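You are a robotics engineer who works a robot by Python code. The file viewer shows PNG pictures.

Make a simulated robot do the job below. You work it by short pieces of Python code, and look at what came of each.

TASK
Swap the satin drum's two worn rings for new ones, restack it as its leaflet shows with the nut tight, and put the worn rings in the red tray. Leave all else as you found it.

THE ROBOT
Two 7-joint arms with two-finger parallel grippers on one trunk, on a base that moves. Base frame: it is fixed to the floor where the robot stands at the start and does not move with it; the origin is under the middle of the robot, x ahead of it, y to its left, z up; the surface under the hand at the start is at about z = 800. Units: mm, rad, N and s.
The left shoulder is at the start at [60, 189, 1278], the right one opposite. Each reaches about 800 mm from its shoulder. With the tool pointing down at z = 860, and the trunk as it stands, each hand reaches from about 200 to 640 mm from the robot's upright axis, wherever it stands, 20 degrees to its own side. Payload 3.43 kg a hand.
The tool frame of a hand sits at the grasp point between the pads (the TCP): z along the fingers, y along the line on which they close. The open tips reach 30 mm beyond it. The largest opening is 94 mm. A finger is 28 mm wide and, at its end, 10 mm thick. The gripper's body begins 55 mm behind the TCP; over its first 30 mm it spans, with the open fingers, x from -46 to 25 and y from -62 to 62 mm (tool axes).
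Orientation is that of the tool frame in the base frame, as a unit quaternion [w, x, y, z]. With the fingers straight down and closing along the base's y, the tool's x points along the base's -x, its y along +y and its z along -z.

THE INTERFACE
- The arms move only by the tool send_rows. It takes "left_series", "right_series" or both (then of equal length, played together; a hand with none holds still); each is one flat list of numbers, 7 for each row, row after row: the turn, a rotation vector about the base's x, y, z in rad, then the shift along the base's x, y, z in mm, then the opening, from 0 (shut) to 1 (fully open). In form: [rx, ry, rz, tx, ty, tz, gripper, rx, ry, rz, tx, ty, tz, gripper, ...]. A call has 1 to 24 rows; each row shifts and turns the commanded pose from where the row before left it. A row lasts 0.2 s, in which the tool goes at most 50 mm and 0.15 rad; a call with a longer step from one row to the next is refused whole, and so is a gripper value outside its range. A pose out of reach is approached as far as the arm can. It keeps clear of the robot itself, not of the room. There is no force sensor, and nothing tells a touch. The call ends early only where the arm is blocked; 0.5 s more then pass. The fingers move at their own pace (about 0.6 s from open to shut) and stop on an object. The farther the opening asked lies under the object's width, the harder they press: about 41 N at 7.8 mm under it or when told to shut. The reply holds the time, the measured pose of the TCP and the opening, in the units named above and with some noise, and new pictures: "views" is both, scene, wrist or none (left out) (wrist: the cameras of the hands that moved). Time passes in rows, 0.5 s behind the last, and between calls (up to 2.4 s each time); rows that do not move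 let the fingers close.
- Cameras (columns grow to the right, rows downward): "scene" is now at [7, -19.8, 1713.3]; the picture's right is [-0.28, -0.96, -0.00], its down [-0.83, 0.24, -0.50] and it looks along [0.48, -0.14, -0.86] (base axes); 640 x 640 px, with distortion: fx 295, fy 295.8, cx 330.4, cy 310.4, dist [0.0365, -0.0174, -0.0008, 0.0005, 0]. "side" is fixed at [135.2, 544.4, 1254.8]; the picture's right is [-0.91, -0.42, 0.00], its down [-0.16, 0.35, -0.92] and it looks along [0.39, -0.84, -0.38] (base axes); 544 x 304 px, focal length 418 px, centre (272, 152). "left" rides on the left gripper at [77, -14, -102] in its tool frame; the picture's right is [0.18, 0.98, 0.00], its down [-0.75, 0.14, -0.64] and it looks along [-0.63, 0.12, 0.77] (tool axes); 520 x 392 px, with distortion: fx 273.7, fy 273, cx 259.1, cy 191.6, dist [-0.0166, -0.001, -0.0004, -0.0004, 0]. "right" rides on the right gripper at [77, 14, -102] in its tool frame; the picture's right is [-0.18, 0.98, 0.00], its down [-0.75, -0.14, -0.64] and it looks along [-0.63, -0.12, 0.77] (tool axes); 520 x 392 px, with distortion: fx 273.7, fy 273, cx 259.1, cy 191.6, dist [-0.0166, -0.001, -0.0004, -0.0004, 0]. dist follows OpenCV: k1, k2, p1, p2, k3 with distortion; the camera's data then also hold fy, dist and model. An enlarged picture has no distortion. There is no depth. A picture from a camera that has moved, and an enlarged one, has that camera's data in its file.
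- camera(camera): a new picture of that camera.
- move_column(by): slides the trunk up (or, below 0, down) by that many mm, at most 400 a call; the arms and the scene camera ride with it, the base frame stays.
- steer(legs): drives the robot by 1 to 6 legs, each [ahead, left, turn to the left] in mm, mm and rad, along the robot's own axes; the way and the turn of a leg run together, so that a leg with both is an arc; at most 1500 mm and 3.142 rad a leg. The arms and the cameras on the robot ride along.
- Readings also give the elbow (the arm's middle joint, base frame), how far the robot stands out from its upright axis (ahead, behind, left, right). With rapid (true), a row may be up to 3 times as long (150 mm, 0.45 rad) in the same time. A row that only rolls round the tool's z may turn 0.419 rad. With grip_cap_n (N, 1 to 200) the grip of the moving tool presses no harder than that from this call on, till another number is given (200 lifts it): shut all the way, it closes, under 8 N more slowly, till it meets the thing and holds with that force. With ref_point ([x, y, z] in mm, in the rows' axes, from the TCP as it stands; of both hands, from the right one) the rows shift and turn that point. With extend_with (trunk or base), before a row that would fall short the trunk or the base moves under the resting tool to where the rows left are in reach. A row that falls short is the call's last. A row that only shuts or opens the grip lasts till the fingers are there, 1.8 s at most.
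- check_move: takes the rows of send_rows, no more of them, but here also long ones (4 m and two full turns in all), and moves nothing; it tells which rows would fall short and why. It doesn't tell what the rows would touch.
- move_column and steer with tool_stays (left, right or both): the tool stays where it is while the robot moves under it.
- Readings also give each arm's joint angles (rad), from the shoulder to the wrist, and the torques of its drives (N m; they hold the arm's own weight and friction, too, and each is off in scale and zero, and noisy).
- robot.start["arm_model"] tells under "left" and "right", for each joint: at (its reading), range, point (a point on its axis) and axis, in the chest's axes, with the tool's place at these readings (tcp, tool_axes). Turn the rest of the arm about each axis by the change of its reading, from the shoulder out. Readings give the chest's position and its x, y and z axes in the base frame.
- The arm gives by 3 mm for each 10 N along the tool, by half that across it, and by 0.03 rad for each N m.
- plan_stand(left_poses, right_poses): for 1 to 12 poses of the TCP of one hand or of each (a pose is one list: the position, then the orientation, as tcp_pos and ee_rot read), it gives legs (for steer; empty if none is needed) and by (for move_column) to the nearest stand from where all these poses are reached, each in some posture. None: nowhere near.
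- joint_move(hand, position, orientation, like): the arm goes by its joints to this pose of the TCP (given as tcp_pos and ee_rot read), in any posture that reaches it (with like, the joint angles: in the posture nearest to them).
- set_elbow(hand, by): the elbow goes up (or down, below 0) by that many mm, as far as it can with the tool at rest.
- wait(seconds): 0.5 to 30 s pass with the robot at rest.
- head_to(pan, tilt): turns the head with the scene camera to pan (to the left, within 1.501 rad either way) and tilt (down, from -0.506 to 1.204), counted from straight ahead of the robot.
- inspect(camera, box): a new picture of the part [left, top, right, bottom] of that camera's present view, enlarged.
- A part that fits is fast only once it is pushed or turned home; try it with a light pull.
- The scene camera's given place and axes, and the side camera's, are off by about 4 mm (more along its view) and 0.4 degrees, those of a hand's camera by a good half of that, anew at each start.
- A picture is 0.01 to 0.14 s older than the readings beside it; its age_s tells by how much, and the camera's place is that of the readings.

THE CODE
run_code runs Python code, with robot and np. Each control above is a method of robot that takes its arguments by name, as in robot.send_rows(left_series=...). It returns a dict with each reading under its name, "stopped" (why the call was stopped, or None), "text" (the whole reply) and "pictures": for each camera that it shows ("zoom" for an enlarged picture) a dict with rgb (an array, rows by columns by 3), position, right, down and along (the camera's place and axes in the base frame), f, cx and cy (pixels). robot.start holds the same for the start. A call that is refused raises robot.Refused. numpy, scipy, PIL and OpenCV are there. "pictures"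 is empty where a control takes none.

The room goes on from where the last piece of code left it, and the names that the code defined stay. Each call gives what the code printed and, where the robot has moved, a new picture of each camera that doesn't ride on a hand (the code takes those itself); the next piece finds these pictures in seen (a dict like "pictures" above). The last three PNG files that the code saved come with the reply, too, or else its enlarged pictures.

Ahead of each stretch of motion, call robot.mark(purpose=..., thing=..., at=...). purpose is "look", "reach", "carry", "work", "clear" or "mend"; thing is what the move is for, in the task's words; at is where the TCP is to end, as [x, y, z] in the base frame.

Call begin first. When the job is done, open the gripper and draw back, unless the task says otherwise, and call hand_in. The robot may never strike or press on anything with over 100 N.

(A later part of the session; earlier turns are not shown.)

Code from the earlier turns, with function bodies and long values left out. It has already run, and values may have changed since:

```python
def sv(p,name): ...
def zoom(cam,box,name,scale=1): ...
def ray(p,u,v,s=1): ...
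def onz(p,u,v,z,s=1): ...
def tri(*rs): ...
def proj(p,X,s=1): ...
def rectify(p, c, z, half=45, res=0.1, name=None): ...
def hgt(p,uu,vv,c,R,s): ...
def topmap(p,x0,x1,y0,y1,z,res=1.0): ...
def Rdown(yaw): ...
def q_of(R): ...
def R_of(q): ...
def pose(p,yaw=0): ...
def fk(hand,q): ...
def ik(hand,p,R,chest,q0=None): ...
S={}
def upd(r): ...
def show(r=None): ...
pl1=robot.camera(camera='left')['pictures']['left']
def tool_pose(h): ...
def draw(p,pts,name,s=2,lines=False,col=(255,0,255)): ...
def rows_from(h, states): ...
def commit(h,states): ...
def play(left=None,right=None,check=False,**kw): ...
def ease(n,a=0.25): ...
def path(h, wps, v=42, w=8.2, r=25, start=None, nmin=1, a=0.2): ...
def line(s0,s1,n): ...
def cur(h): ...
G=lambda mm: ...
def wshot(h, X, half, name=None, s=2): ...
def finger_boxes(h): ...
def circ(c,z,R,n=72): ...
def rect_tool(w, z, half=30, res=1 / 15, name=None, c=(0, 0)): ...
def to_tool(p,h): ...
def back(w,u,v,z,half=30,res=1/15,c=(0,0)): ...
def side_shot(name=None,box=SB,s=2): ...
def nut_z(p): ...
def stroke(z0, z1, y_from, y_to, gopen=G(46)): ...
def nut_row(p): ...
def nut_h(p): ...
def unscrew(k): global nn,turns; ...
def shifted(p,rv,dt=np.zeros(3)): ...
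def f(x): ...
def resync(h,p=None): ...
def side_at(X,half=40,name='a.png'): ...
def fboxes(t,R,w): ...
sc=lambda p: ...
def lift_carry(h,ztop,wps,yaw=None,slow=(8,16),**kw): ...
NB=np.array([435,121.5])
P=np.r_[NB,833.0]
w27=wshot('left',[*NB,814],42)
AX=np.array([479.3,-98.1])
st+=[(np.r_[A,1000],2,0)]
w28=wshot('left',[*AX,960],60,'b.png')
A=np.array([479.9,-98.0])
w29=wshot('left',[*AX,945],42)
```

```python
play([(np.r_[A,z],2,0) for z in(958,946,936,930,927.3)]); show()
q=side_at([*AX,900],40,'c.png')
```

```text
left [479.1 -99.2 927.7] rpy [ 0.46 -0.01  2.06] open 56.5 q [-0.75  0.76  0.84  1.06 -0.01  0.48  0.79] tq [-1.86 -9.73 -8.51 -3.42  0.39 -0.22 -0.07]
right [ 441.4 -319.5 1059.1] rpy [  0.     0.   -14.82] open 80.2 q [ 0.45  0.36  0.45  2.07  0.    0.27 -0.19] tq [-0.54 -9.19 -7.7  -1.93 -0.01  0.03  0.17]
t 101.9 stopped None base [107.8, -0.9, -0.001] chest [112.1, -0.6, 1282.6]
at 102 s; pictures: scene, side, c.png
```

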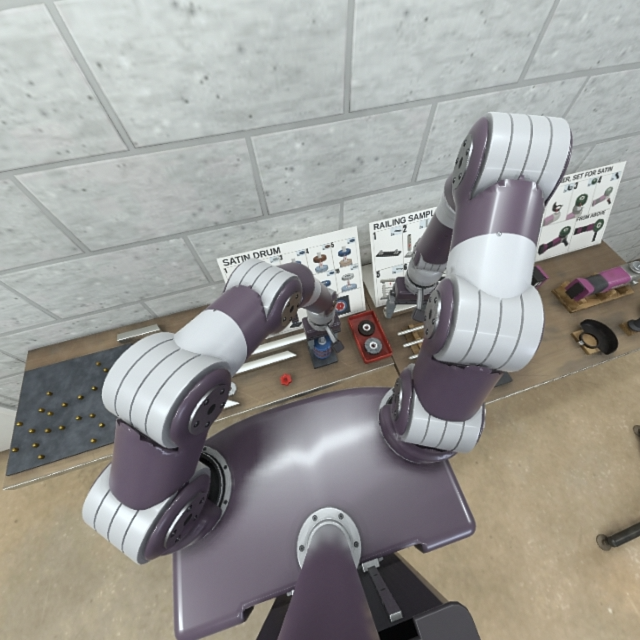

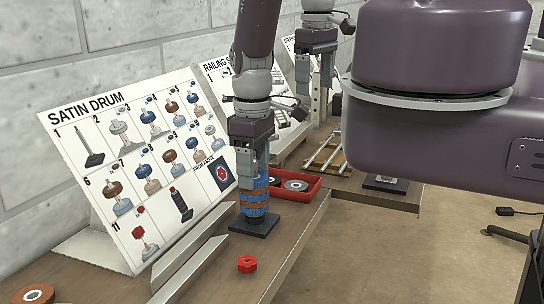

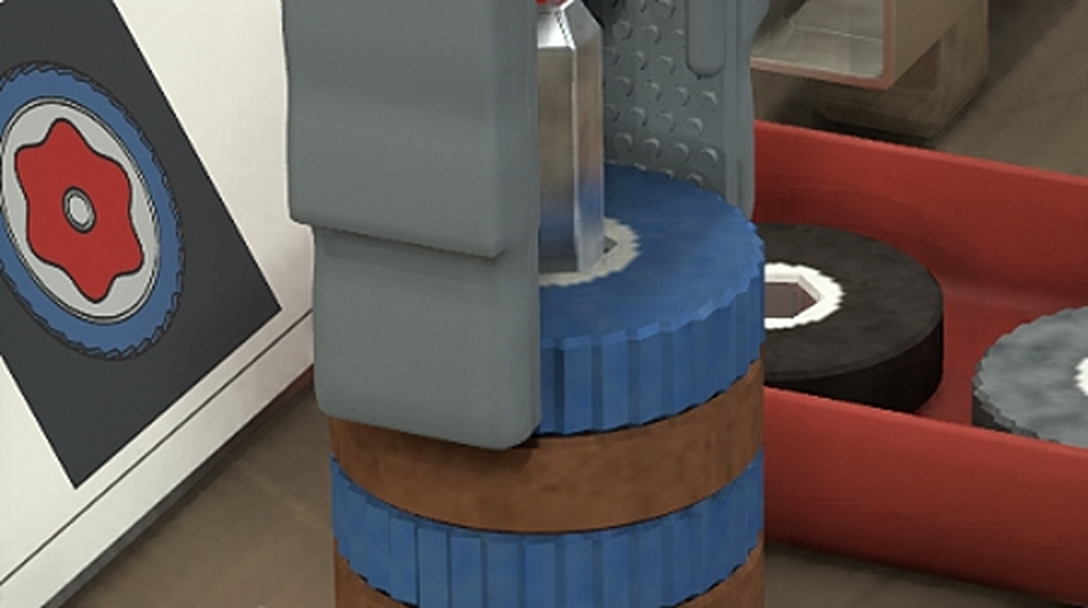

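```python
sd=sc(robot.start['pictures']['side']); s0c=robot.start['pictures']['scene']; s1c=seen['scene']
print('leaflet top left',tri(ray(sd,36,113),ray(s1c,216.5,258)))
print('leaflet bottom left',tri(ray(sd,136,277),ray(s1c,247.5,343.5)))
print('bench far edge',onz(pl1,600,372,800,2),onz(pl1,1000,415,800,2))
NBR=np.array([681.5,240])
s=cur('left'); st1=[(s[0]+[0,0,1],2,G(72)),(s[0]+[0,0,18],2,G(72))]
st2=path('left',[([*A,1022],2,G(72)),([545,170,975],-10,G(72)),([*NBR,915],-18,G(72)),([*NBR,858],-18,G(72))],start=st1[-1],r=30)
play(st1+st2,check=True)
```

```text
leaflet top left (array([ 736.12,  136.97, 1066.82]), [0.51, 0.51])
leaflet bottom left (array([581.24, 134.67, 804.33]), [2.15, 2.15])
bench far edge [778.94 205.18 800.  ] [754.73 672.68 800.  ]
18 rows; every row is in reach
at 102 s; pictures: scene, side
```

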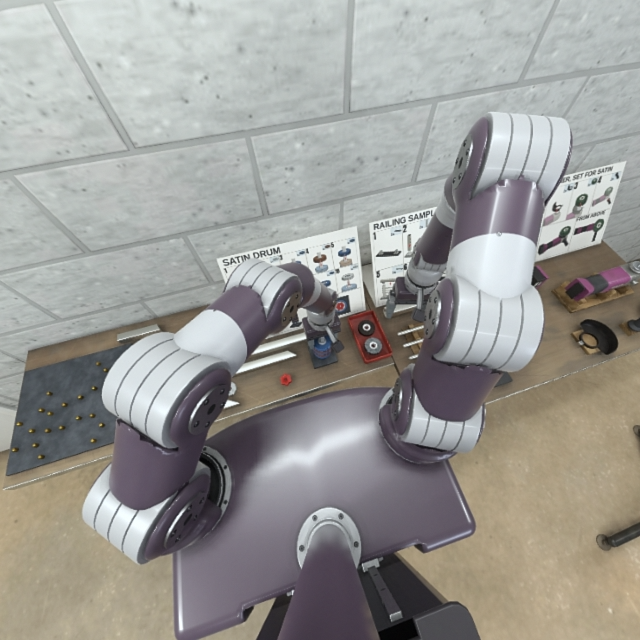

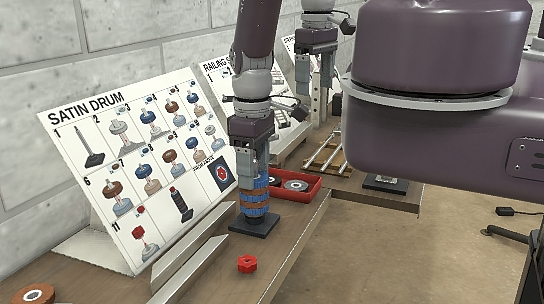

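```python
robot.mark(purpose='clear',thing='new blue ring',at=[*A,945.3])
play(st1)
robot.mark(purpose='reach',thing='new brown ring',at=[*NBR,858])
play(st2); show()
w30=wshot('left',[*NBR,814],42); rect_tool(w30,S['left_tcp_pos'][2]-814,half=34,name='a.png')
q=side_at([*AX,900],60,'c.png')
```

```text
left [681.3 236.8 858.8] rpy [  0.1    0.13 -17.72] open 71.4 q [ 0.09  1.4   0.42  0.57 -0.01  0.76 -0.4 ] tq [  0.15 -14.44  -9.77  -4.07  -0.08   0.04  -0.08]
right [ 441.8 -319.5 1059.1] rpy [  0.     0.   -14.82] open 80.2 q [ 0.46  0.36  0.45  2.07  0.    0.27 -0.19] tq [-0.24 -9.54 -7.64 -1.58 -0.01 -0.01  0.13]
t 106.5 stopped None base [107.8, -1.0, -0.001] chest [113.1, -1.3, 1283.0]
at 107 s; pictures: scene, side, a.png, c.png
```

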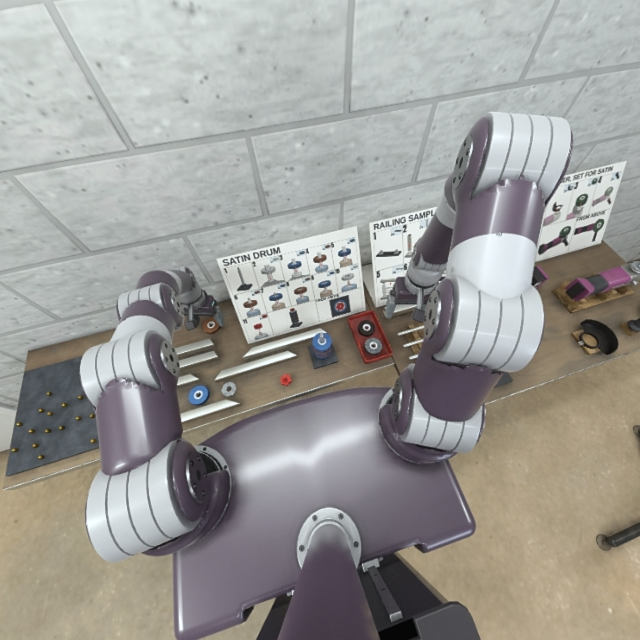

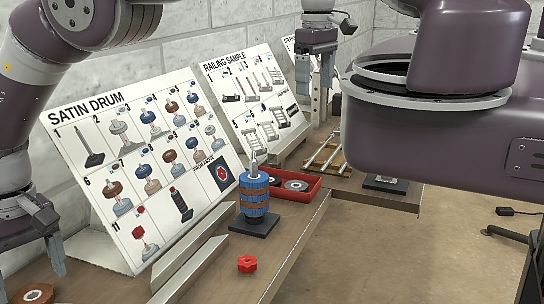

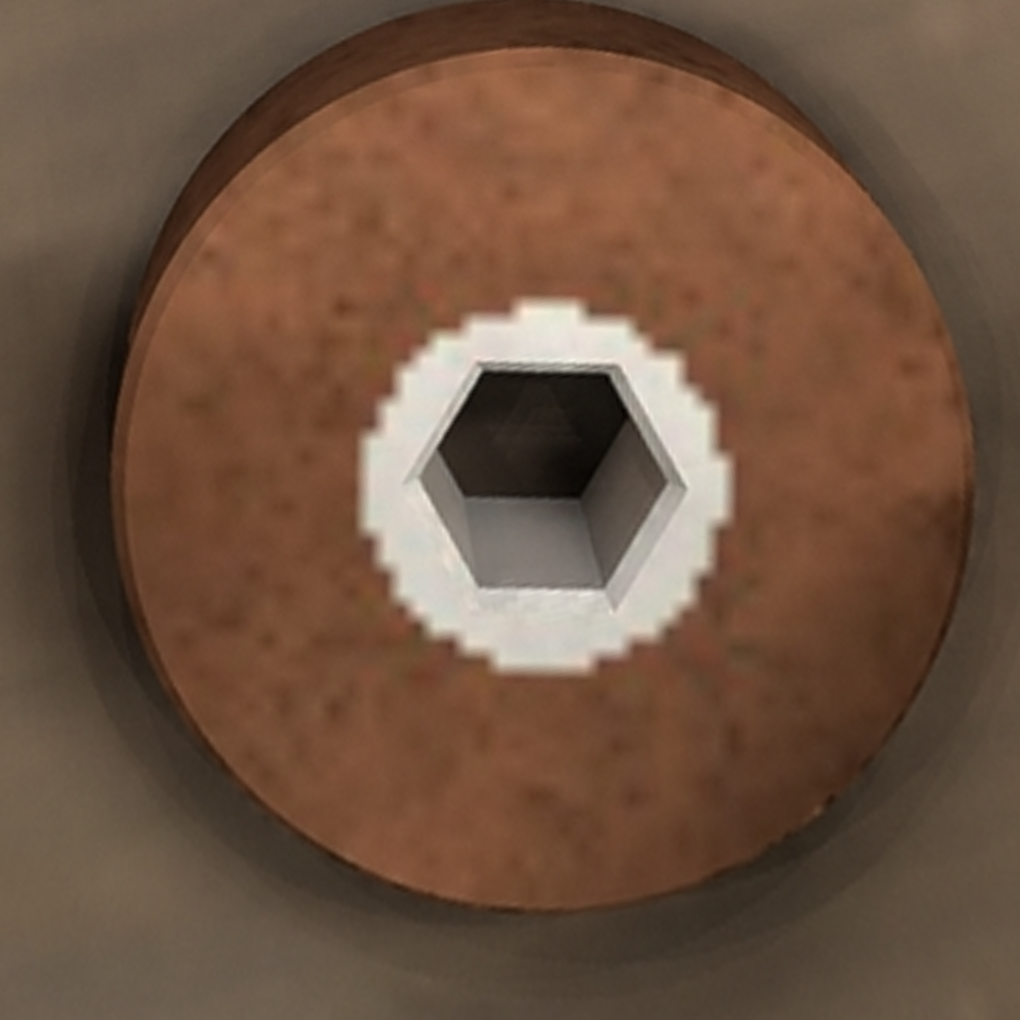

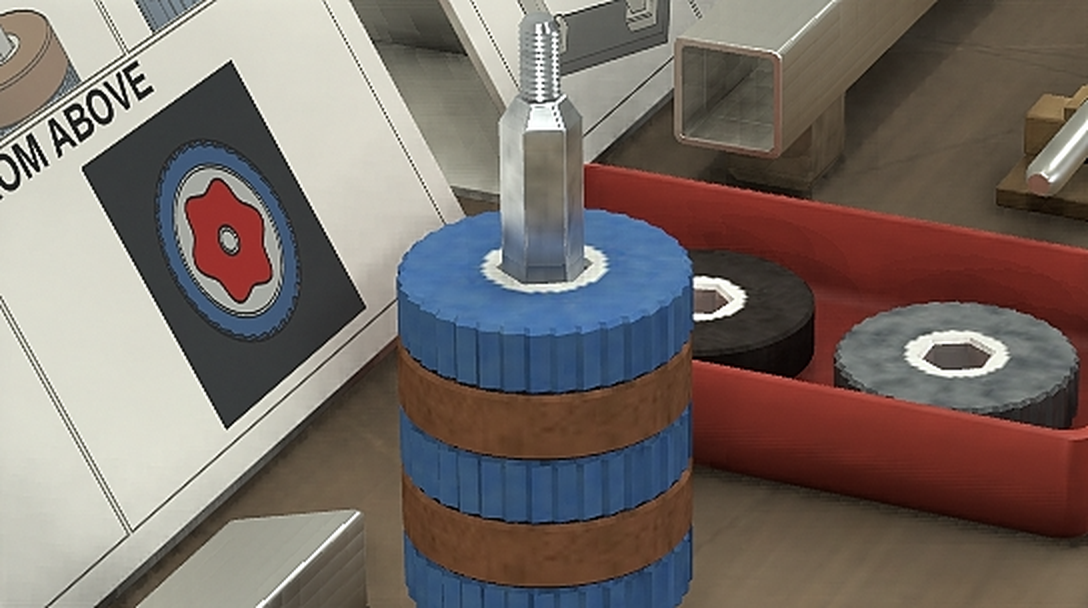

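```python
resync('left',[681.3,237.3,858.5])
NBR=np.array([680.5,239.7])
robot.mark(purpose='reach',thing='new brown ring',at=[*NBR,833])
P=np.r_[NBR,833.0]
play([(P+[0,0,11],-18.6,G(70)),(P,-18.6,G(68)),(P,-18.6,G(68)),(P,-18.6,0)]); show()
w31=wshot('left',[*NBR,814],42); rect_tool(w31,19,half=34,name='a.png')
```

```text
left [680.4 240.8 832.7] rpy [  0.19   0.26 -18.75] open 56.7 q [ 0.1   1.52  0.36  0.5  -0.01  0.76 -0.42] tq [ -0.11 -13.7   -9.57  -4.54  -0.12   0.14  -0.04]
right [ 441.7 -319.4 1059.1] rpy [  0.     0.   -14.82] open 80.2 q [ 0.45  0.36  0.45  2.07  0.    0.27 -0.19] tq [-0.18 -9.75 -7.61 -1.77 -0.01 -0.04  0.13]
t 108.3 stopped None base [107.8, -1.0, -0.001] chest [113.0, -1.2, 1283.0]
at 108 s; pictures: scene, side, a.png
```

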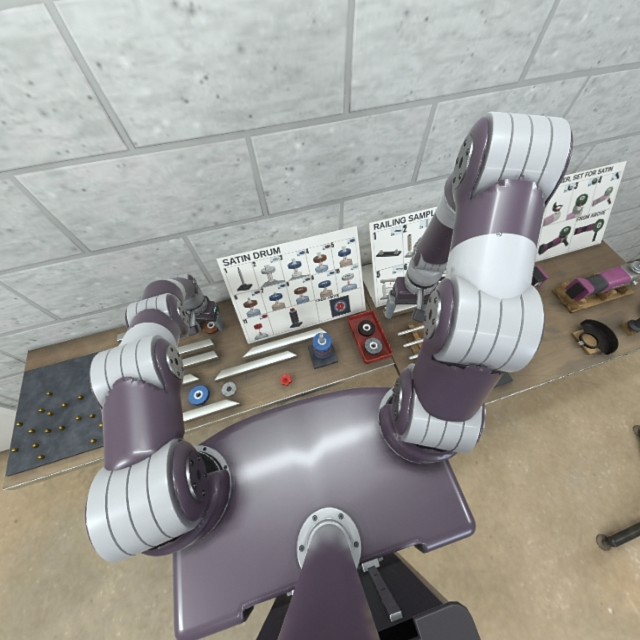

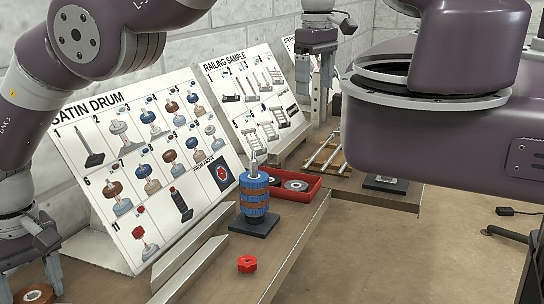

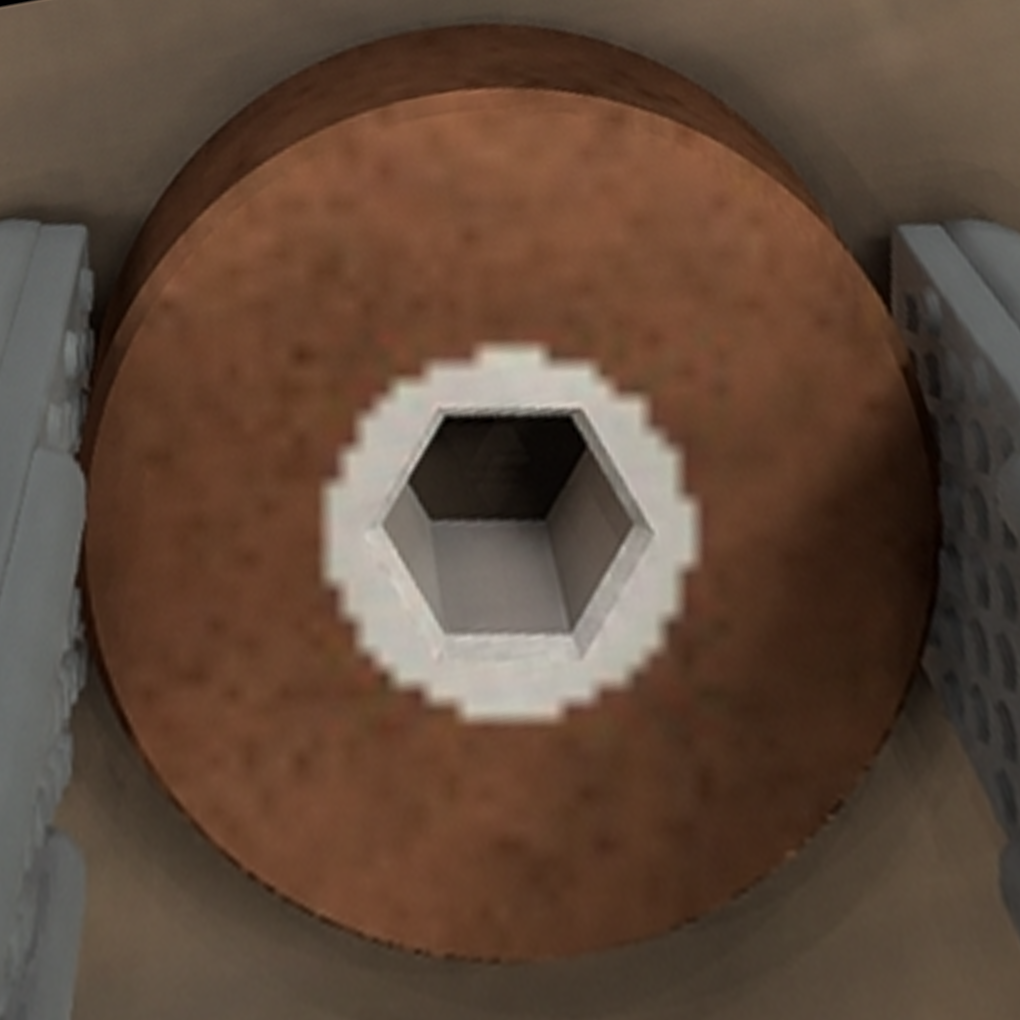

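```python
resync('left',[680.5,240.2,832.8])
A=AX+[-1.2,0]
robot.mark(purpose='carry',thing='new brown ring',at=[*A,941.3])
st=lift_carry('left',905,[([545,180,975],-8,0),([*A,1025],2,0),([*A,1002],2,0)],slow=(12,),r=30)+[(np.r_[A,998.5],2,0)]
play(st); show()
q=side_at([*AX,962],35,'c.png')
w32=wshot('left',[*AX,960],60); rect_tool(w32,S['left_tcp_pos'][2]-908.8,half=45,res=0.1,name='a.png')
```

```text
left [479.  -97.3 999.3] rpy [0.   0.23 1.95] open 56.7 q [-0.75  0.55  0.83  1.19  0.    0.56  0.78] tq [ -0.19 -11.01  -9.97  -3.76  -0.11   0.01  -0.01]
right [ 441.8 -319.9 1058.9] rpy [  0.     0.   -14.82] open 80.2 q [ 0.45  0.35  0.46  2.06 -0.    0.27 -0.19] tq [ 0.3  -9.5  -7.59 -1.65  0.06 -0.01  0.1 ]
t 112.0 stopped None base [107.8, -1.0, -0.001] chest [112.4, -1.6, 1282.9]
at 112 s; pictures: scene, side, c.png, a.png
```

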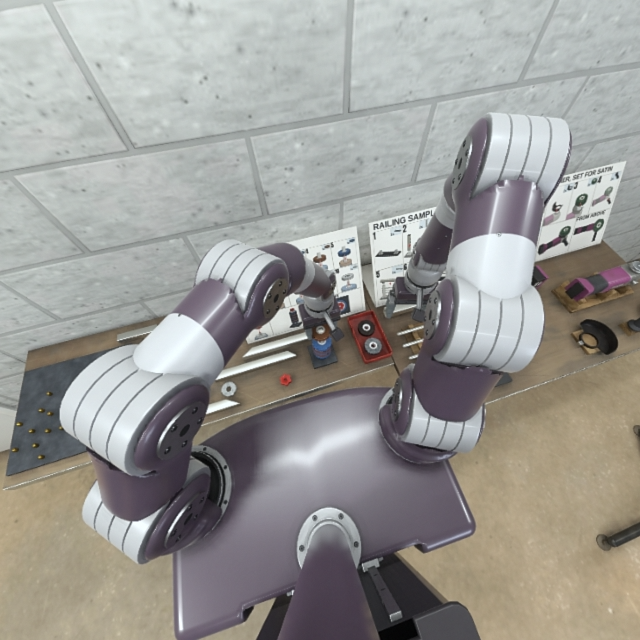

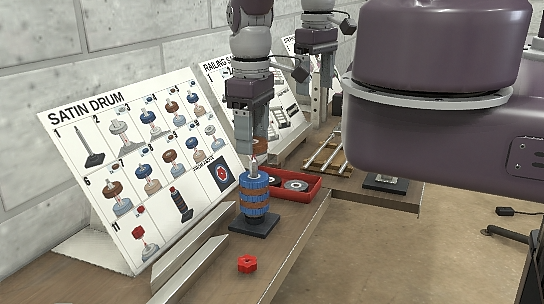

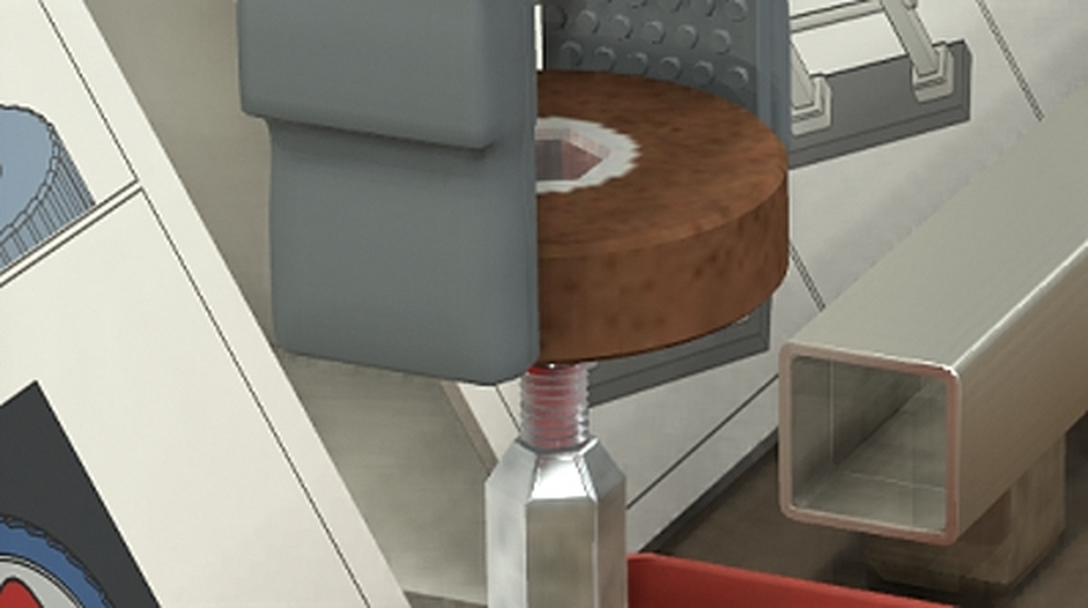

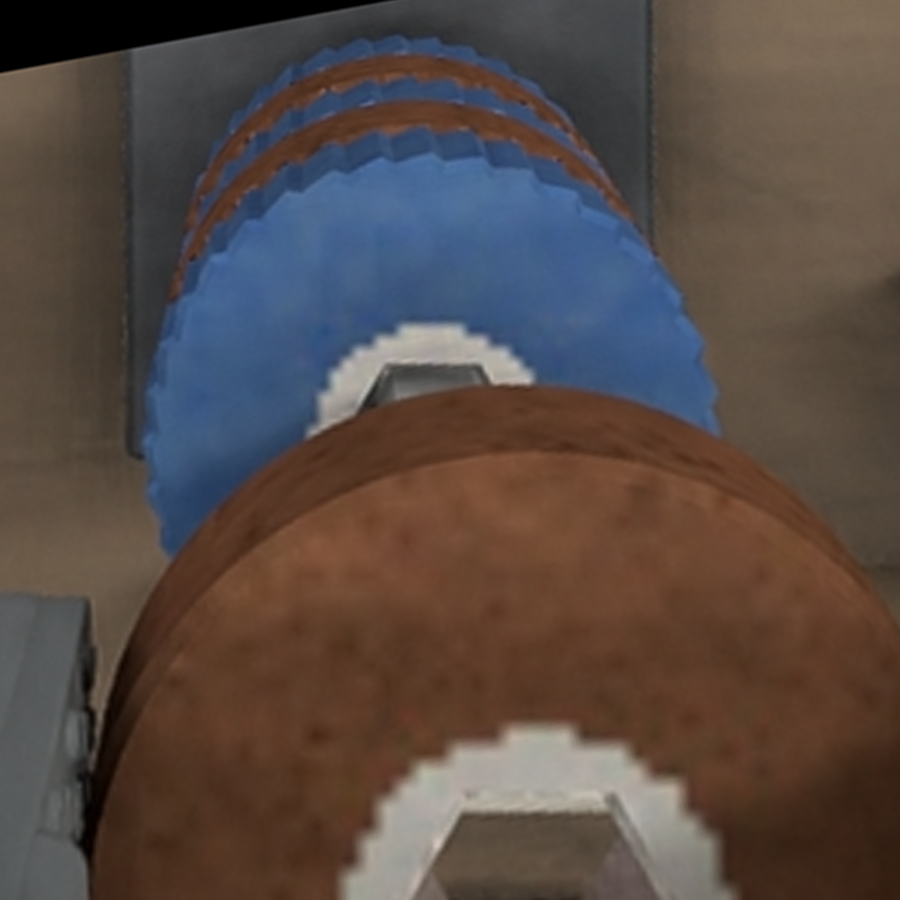

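```python
resync('left',[479.0,-97.1,998.9])
A=np.array([478.1,-98.2])
play([(np.r_[A,z],2,0) for z in(992,982,975,970,965.5)]); show()
q=side_at([*AX,935],40,'c.png')
if S['left_tcp_pos'][2]<967.5:
    play([(np.r_[A,z],2,0) for z in(957,948,943,940)]); show()
    q=side_at([*AX,915],40,'b.png')
```

```text
left [478.2 -98.4 965.3] rpy [0.   0.23 1.95] open 56.7 q [-0.75  0.64  0.84  1.15  0.    0.51  0.78] tq [  0.24 -10.82  -9.6   -3.59   0.02   0.02  -0.05]
right [ 443.  -319.9 1059. ] rpy [  0.     0.   -14.82] open 80.2 q [ 0.45  0.35  0.46  2.06 -0.    0.27 -0.19] tq [ -0.26 -10.06  -7.65  -1.51  -0.01  -0.01   0.13]
t 113.3 stopped None base [107.8, -1.0, -0.001] chest [112.4, -2.0, 1282.8]
left [477.4 -98.4 940.9] rpy [0.12 0.11 1.95] open 56.7 q [-0.75  0.72  0.84  1.1  -0.    0.48  0.79] tq [ 0.28 -9.77 -8.82 -2.72  0.01  0.16 -0.07]
right [ 442.9 -319.6 1059.1] rpy [  0.     0.   -14.82] open 80.2 q [ 0.45  0.35  0.46  2.06 -0.    0.27 -0.19] tq [-0.18 -9.31 -7.65 -1.66  0.02 -0.04  0.09]
t 114.6 stopped None base [107.8, -0.9, -0.001] chest [112.3, -1.6, 1282.9]
at 115 s; pictures: scene, side, c.png, b.png
```

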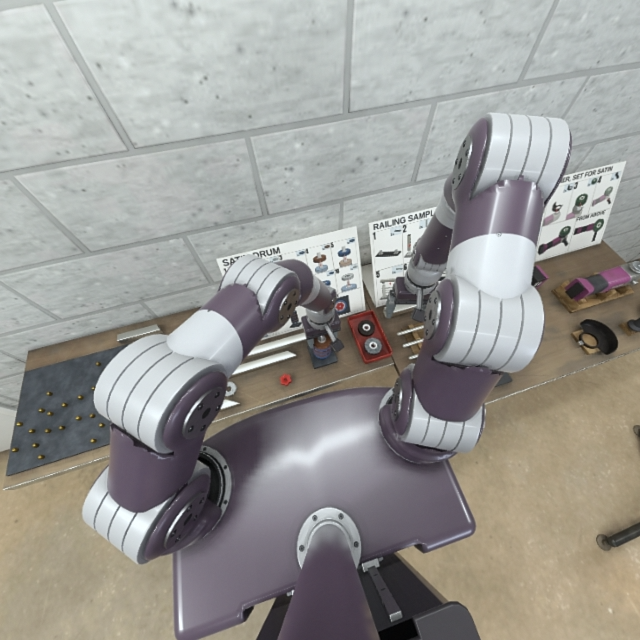

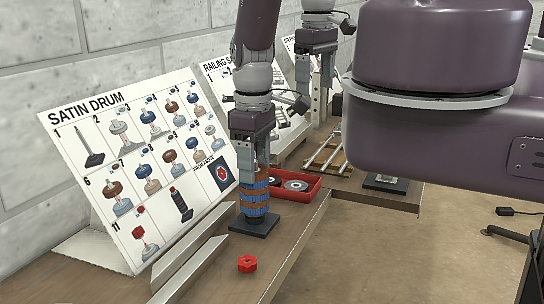

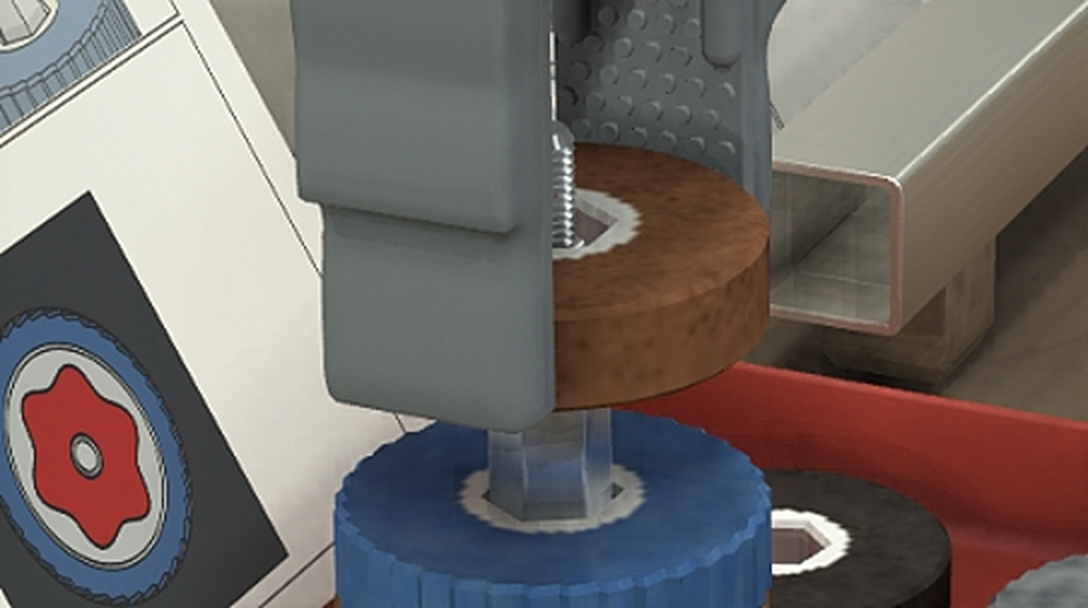

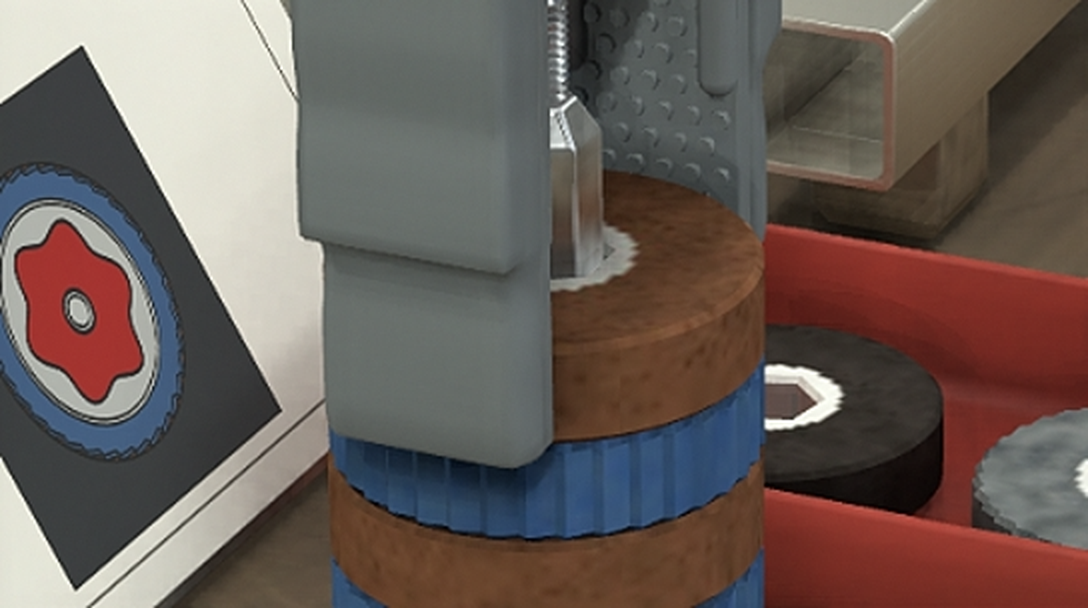

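```python
robot.mark(purpose='clear',thing='new brown ring',at=[*A,958])
s=cur('left'); st1=[(s[0]+[0,0,1],2,G(72)),(s[0]+[0,0,18],2,G(72))]
play(st1)
OLD=np.array([452.3,292.3])
robot.mark(purpose='reach',thing='top blue ring',at=[*OLD,856])
play(path('left',[([*A,1022],2,G(72)),([458,90,990],2,G(72)),([*OLD,905],2,G(72)),([*OLD,856],2,G(72))],r=30)); show()
w33=wshot('left',[*OLD,814],42); rect_tool(w33,S['left_tcp_pos'][2]-814,half=34,name='a.png')
q=side_at([*AX,900],60,'c.png')
```

```text
left [448.4 292.2 855.4] rpy [0.12 0.23 2.06] open 71.8 q [ 0.35  0.67  1.16  1.24 -0.02  0.07 -0.3 ] tq [ 0.11 -9.32 -6.47 -1.07 -0.11  0.05  0.01]
right [ 441.5 -319.4 1060.5] rpy [  0.     0.   -14.82] open 80.2 q [ 0.45  0.35  0.43  2.08  0.    0.28 -0.19] tq [-0.31 -9.62 -7.67 -1.77 -0.08 -0.03  0.17]
t 119.1 stopped None base [107.8, -1.0, -0.001] chest [112.1, -1.1, 1279.5]
at 119 s; pictures: scene, side, a.png, c.png
```

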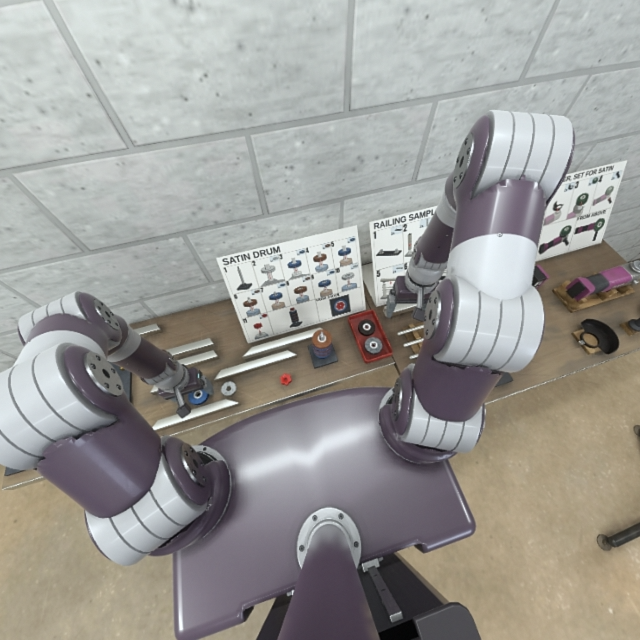

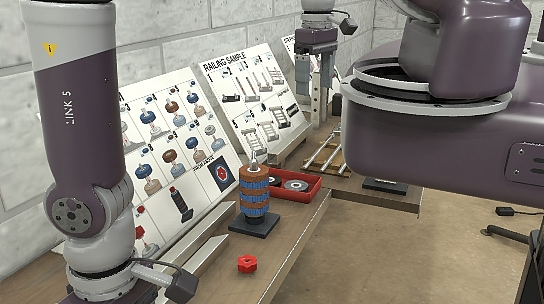

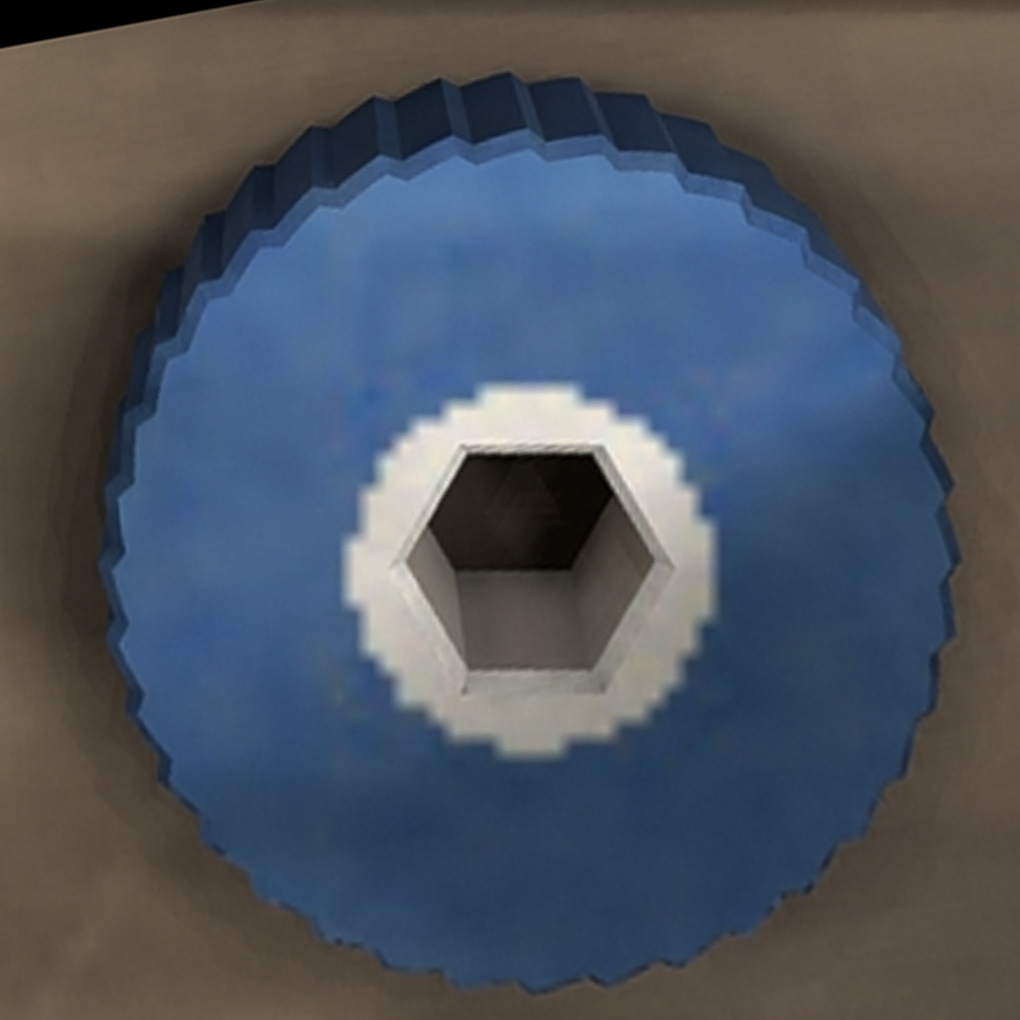

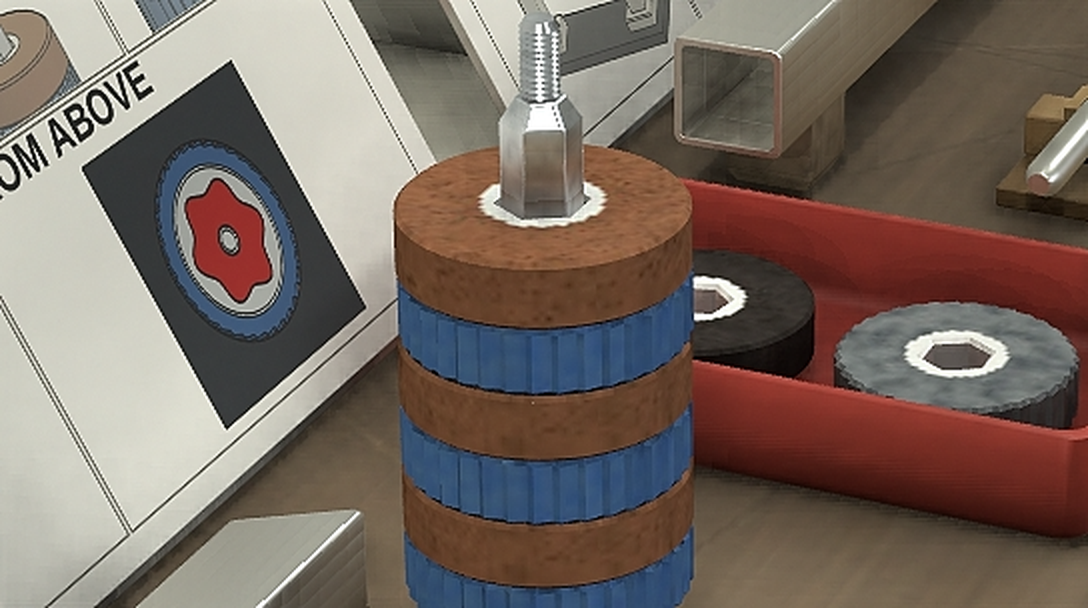

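```python
resync('left',[449.0,292.2,855.5])
OLD=np.array([452.3,293.7]); P=np.r_[OLD,833.0]
robot.mark(purpose='reach',thing='top blue ring',at=list(P))
play([(P+[0,0,10],2,G(70)),(P,2,G(68)),(P,2,G(68)),(P,2,0)]); show()
w34=wshot('left',[*OLD,814],42); rect_tool(w34,19,half=34,name='a.png')
```

```text
left [453.7 295.1 833.9] rpy [0.12 0.23 2.06] open 56.7 q [ 0.35  0.78  1.14  1.16 -0.01  0.07 -0.31] tq [ 0.1  -9.11 -6.7  -0.89 -0.16  0.12 -0.03]
right [ 441.5 -319.4 1060.5] rpy [  0.     0.   -14.82] open 80.2 q [ 0.45  0.35  0.43  2.08  0.    0.28 -0.19] tq [-0.33 -9.46 -7.59 -1.61 -0.04 -0.04  0.15]
t 120.9 stopped None base [107.8, -1.0, -0.001] chest [112.0, -1.0, 1279.5]
at 121 s; pictures: scene, side, a.png
```

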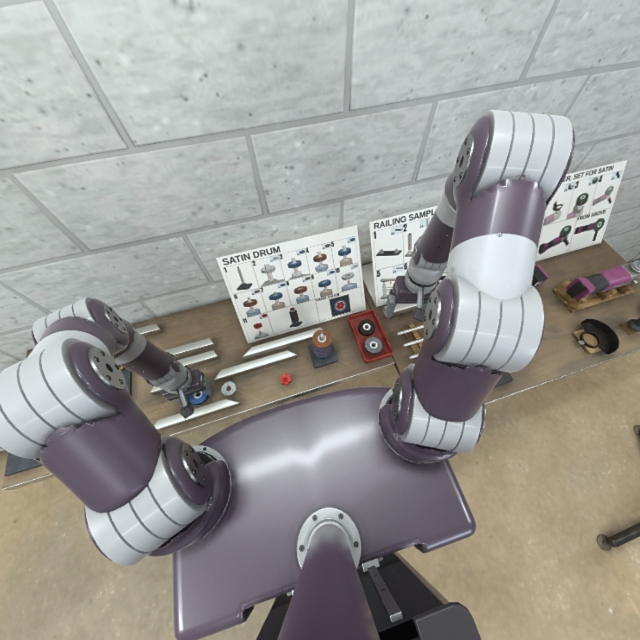

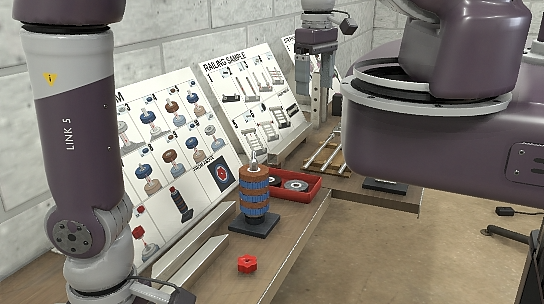

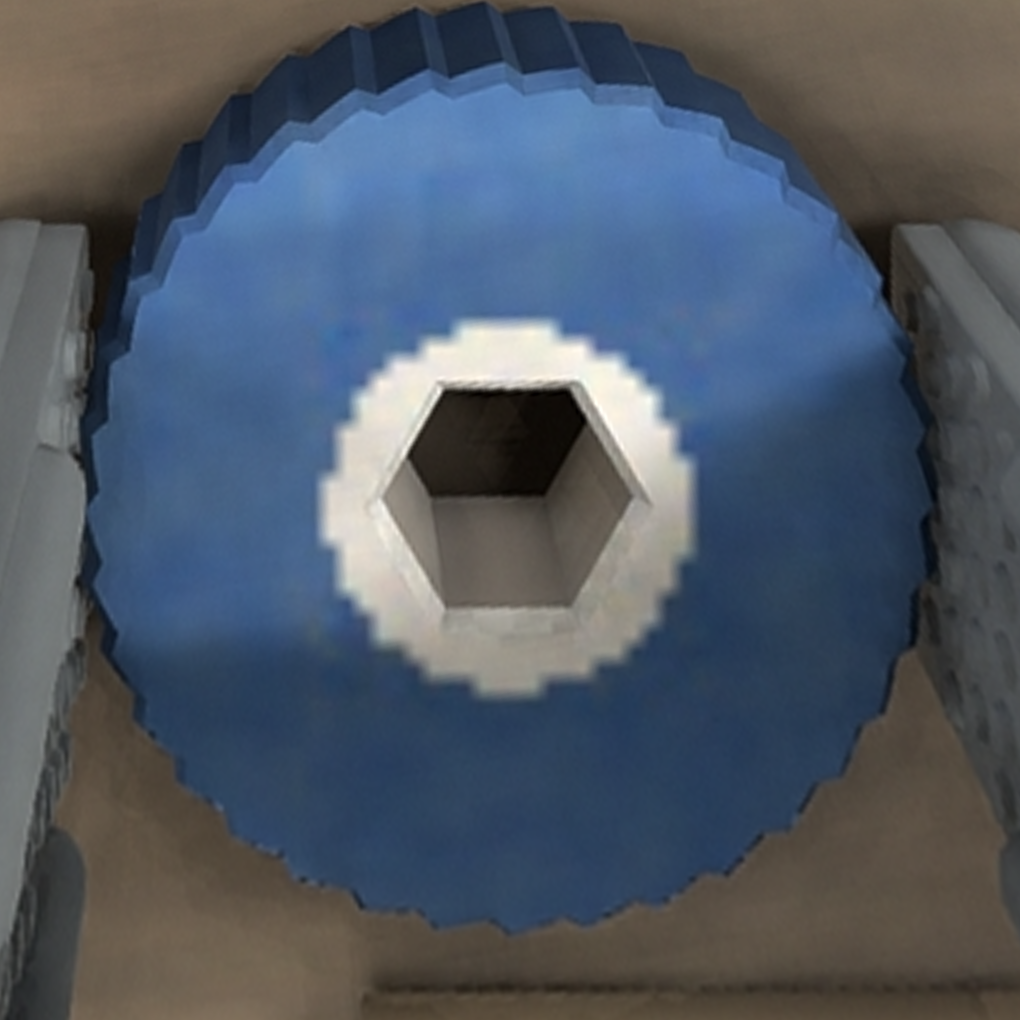

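```python
resync('left',[454.6,294.8,833.6])
A=AX+[0.2,0]
robot.mark(purpose='carry',thing='top blue ring',at=[*A,956])
st=lift_carry('left',895,[([460,110,995],2,0),([*A,1025],2,0),([*A,1003],2,0)],slow=(12,),r=30)+[(np.r_[A,999.5],2,0)]
play(st); show()
q=side_at([*AX,962],35,'c.png')
w35=wshot('left',[*AX,960],60); rect_tool(w35,S['left_tcp_pos'][2]-922.8,half=45,res=0.1,name='a.png')
```

```text
left [480.4 -98.9 999.7] rpy [0.23 0.22 2.06] open 56.7 q [-0.75  0.54  0.84  1.18  0.    0.59  0.78] tq [ -0.25 -11.31  -9.64  -3.99  -0.1    0.02   0.01]
right [ 440.7 -320.2 1059.1] rpy [  0.     0.   -14.82] open 80.2 q [ 0.45  0.36  0.41  2.09 -0.    0.27 -0.19] tq [ 0.24 -9.22 -7.67 -1.97  0.06  0.01  0.09]
t 124.4 stopped None base [107.8, -1.0, -0.001] chest [112.3, -1.0, 1278.7]
at 124 s; pictures: scene, side, c.png, a.png
```

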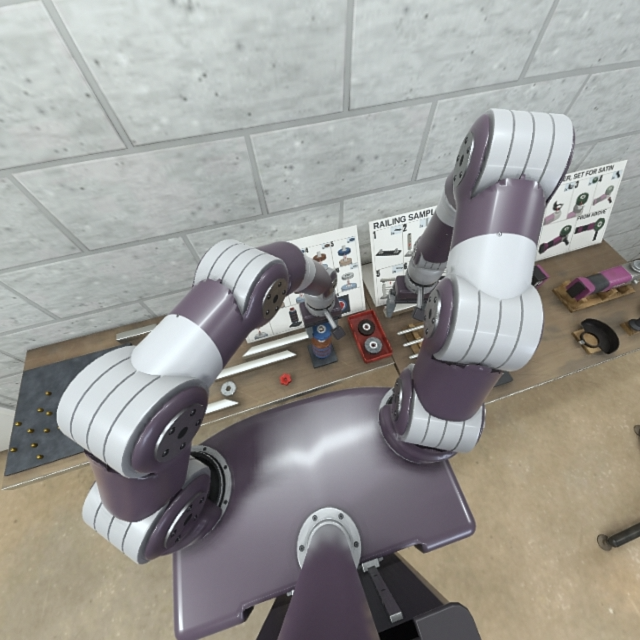

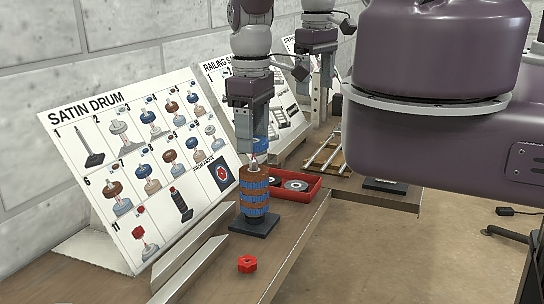

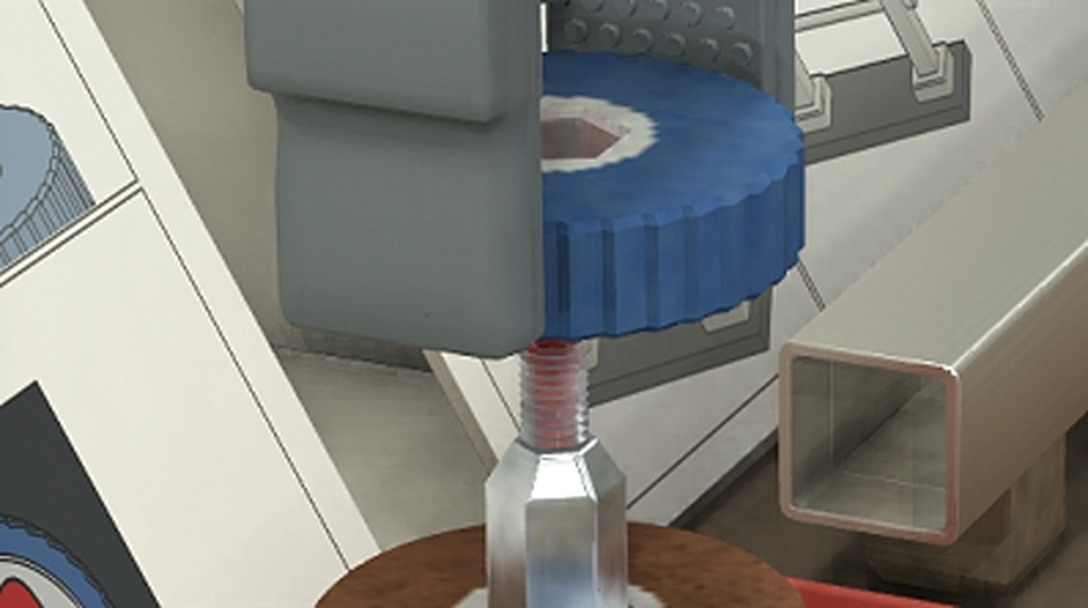

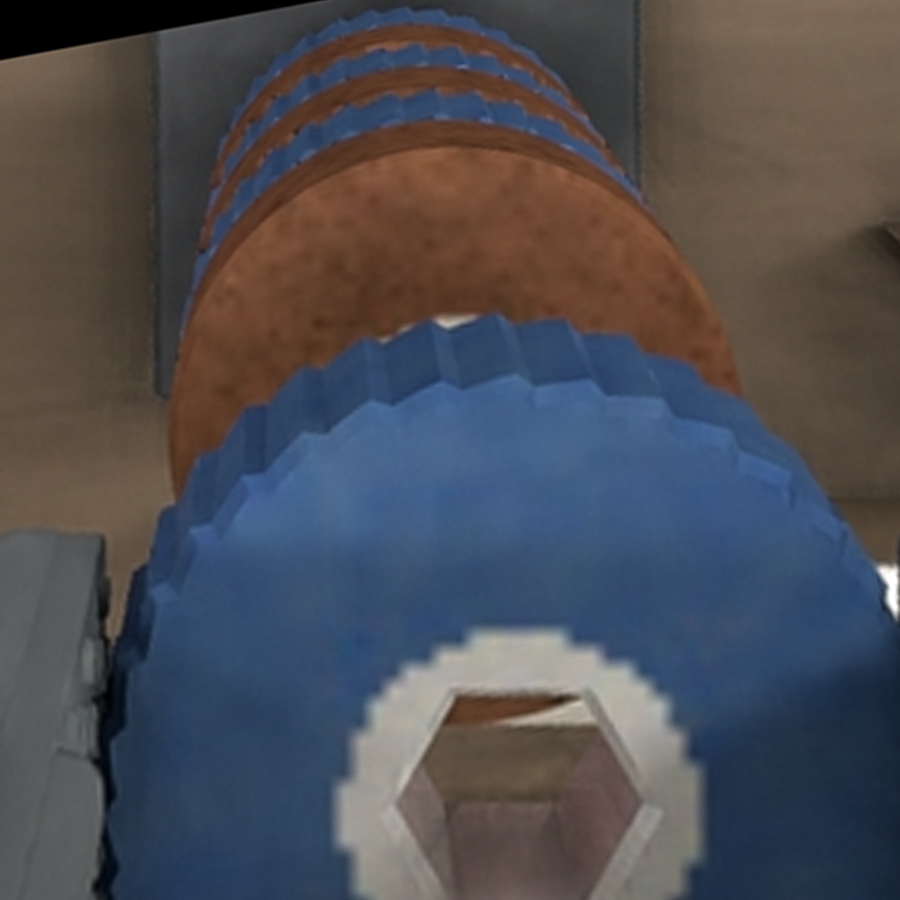

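```python
resync('left',[480.0,-98.8,999.8])
A=np.array([479.6,-98.1])
play([(np.r_[A,z],2,0) for z in(993,983,976,971,966)]); show()
if S['left_tcp_pos'][2]<968.3:
    play([(np.r_[A,z],2,0) for z in(961,957,954.6)]); show()
q=side_at([*AX,925],40,'b.png')
```

```text
left [479.3 -97.4 965.8] rpy [0.12 0.11 2.06] open 56.7 q [-0.75  0.62  0.85  1.14  0.    0.53  0.78] tq [  0.08 -11.    -8.97  -2.66  -0.16   0.37   0.02]
right [ 440.7 -320.5 1058.9] rpy [  0.     0.   -14.82] open 80.2 q [ 0.45  0.36  0.41  2.09 -0.    0.27 -0.19] tq [-0.2  -9.66 -7.56 -1.65 -0.01 -0.04  0.13]
t 126.3 stopped None base [107.8, -1.0, -0.001] chest [112.4, -1.5, 1278.7]
left [478.6 -97.9 954.7] rpy [0.12 0.11 2.06] open 56.7 q [-0.75  0.65  0.86  1.12  0.    0.51  0.78] tq [-0.3  -9.94 -8.39 -2.83 -0.03  0.45  0.02]
right [ 440.7 -320.6 1058.9] rpy [  0.     0.   -14.82] open 80.2 q [ 0.45  0.36  0.41  2.09 -0.    0.27 -0.19] tq [-0.38 -9.6  -7.5  -1.66 -0.01 -0.02  0.17]
t 127.3 stopped None base [107.8, -0.9, -0.001] chest [112.6, -1.4, 1278.7]
at 127 s; pictures: scene, side, b.png
```

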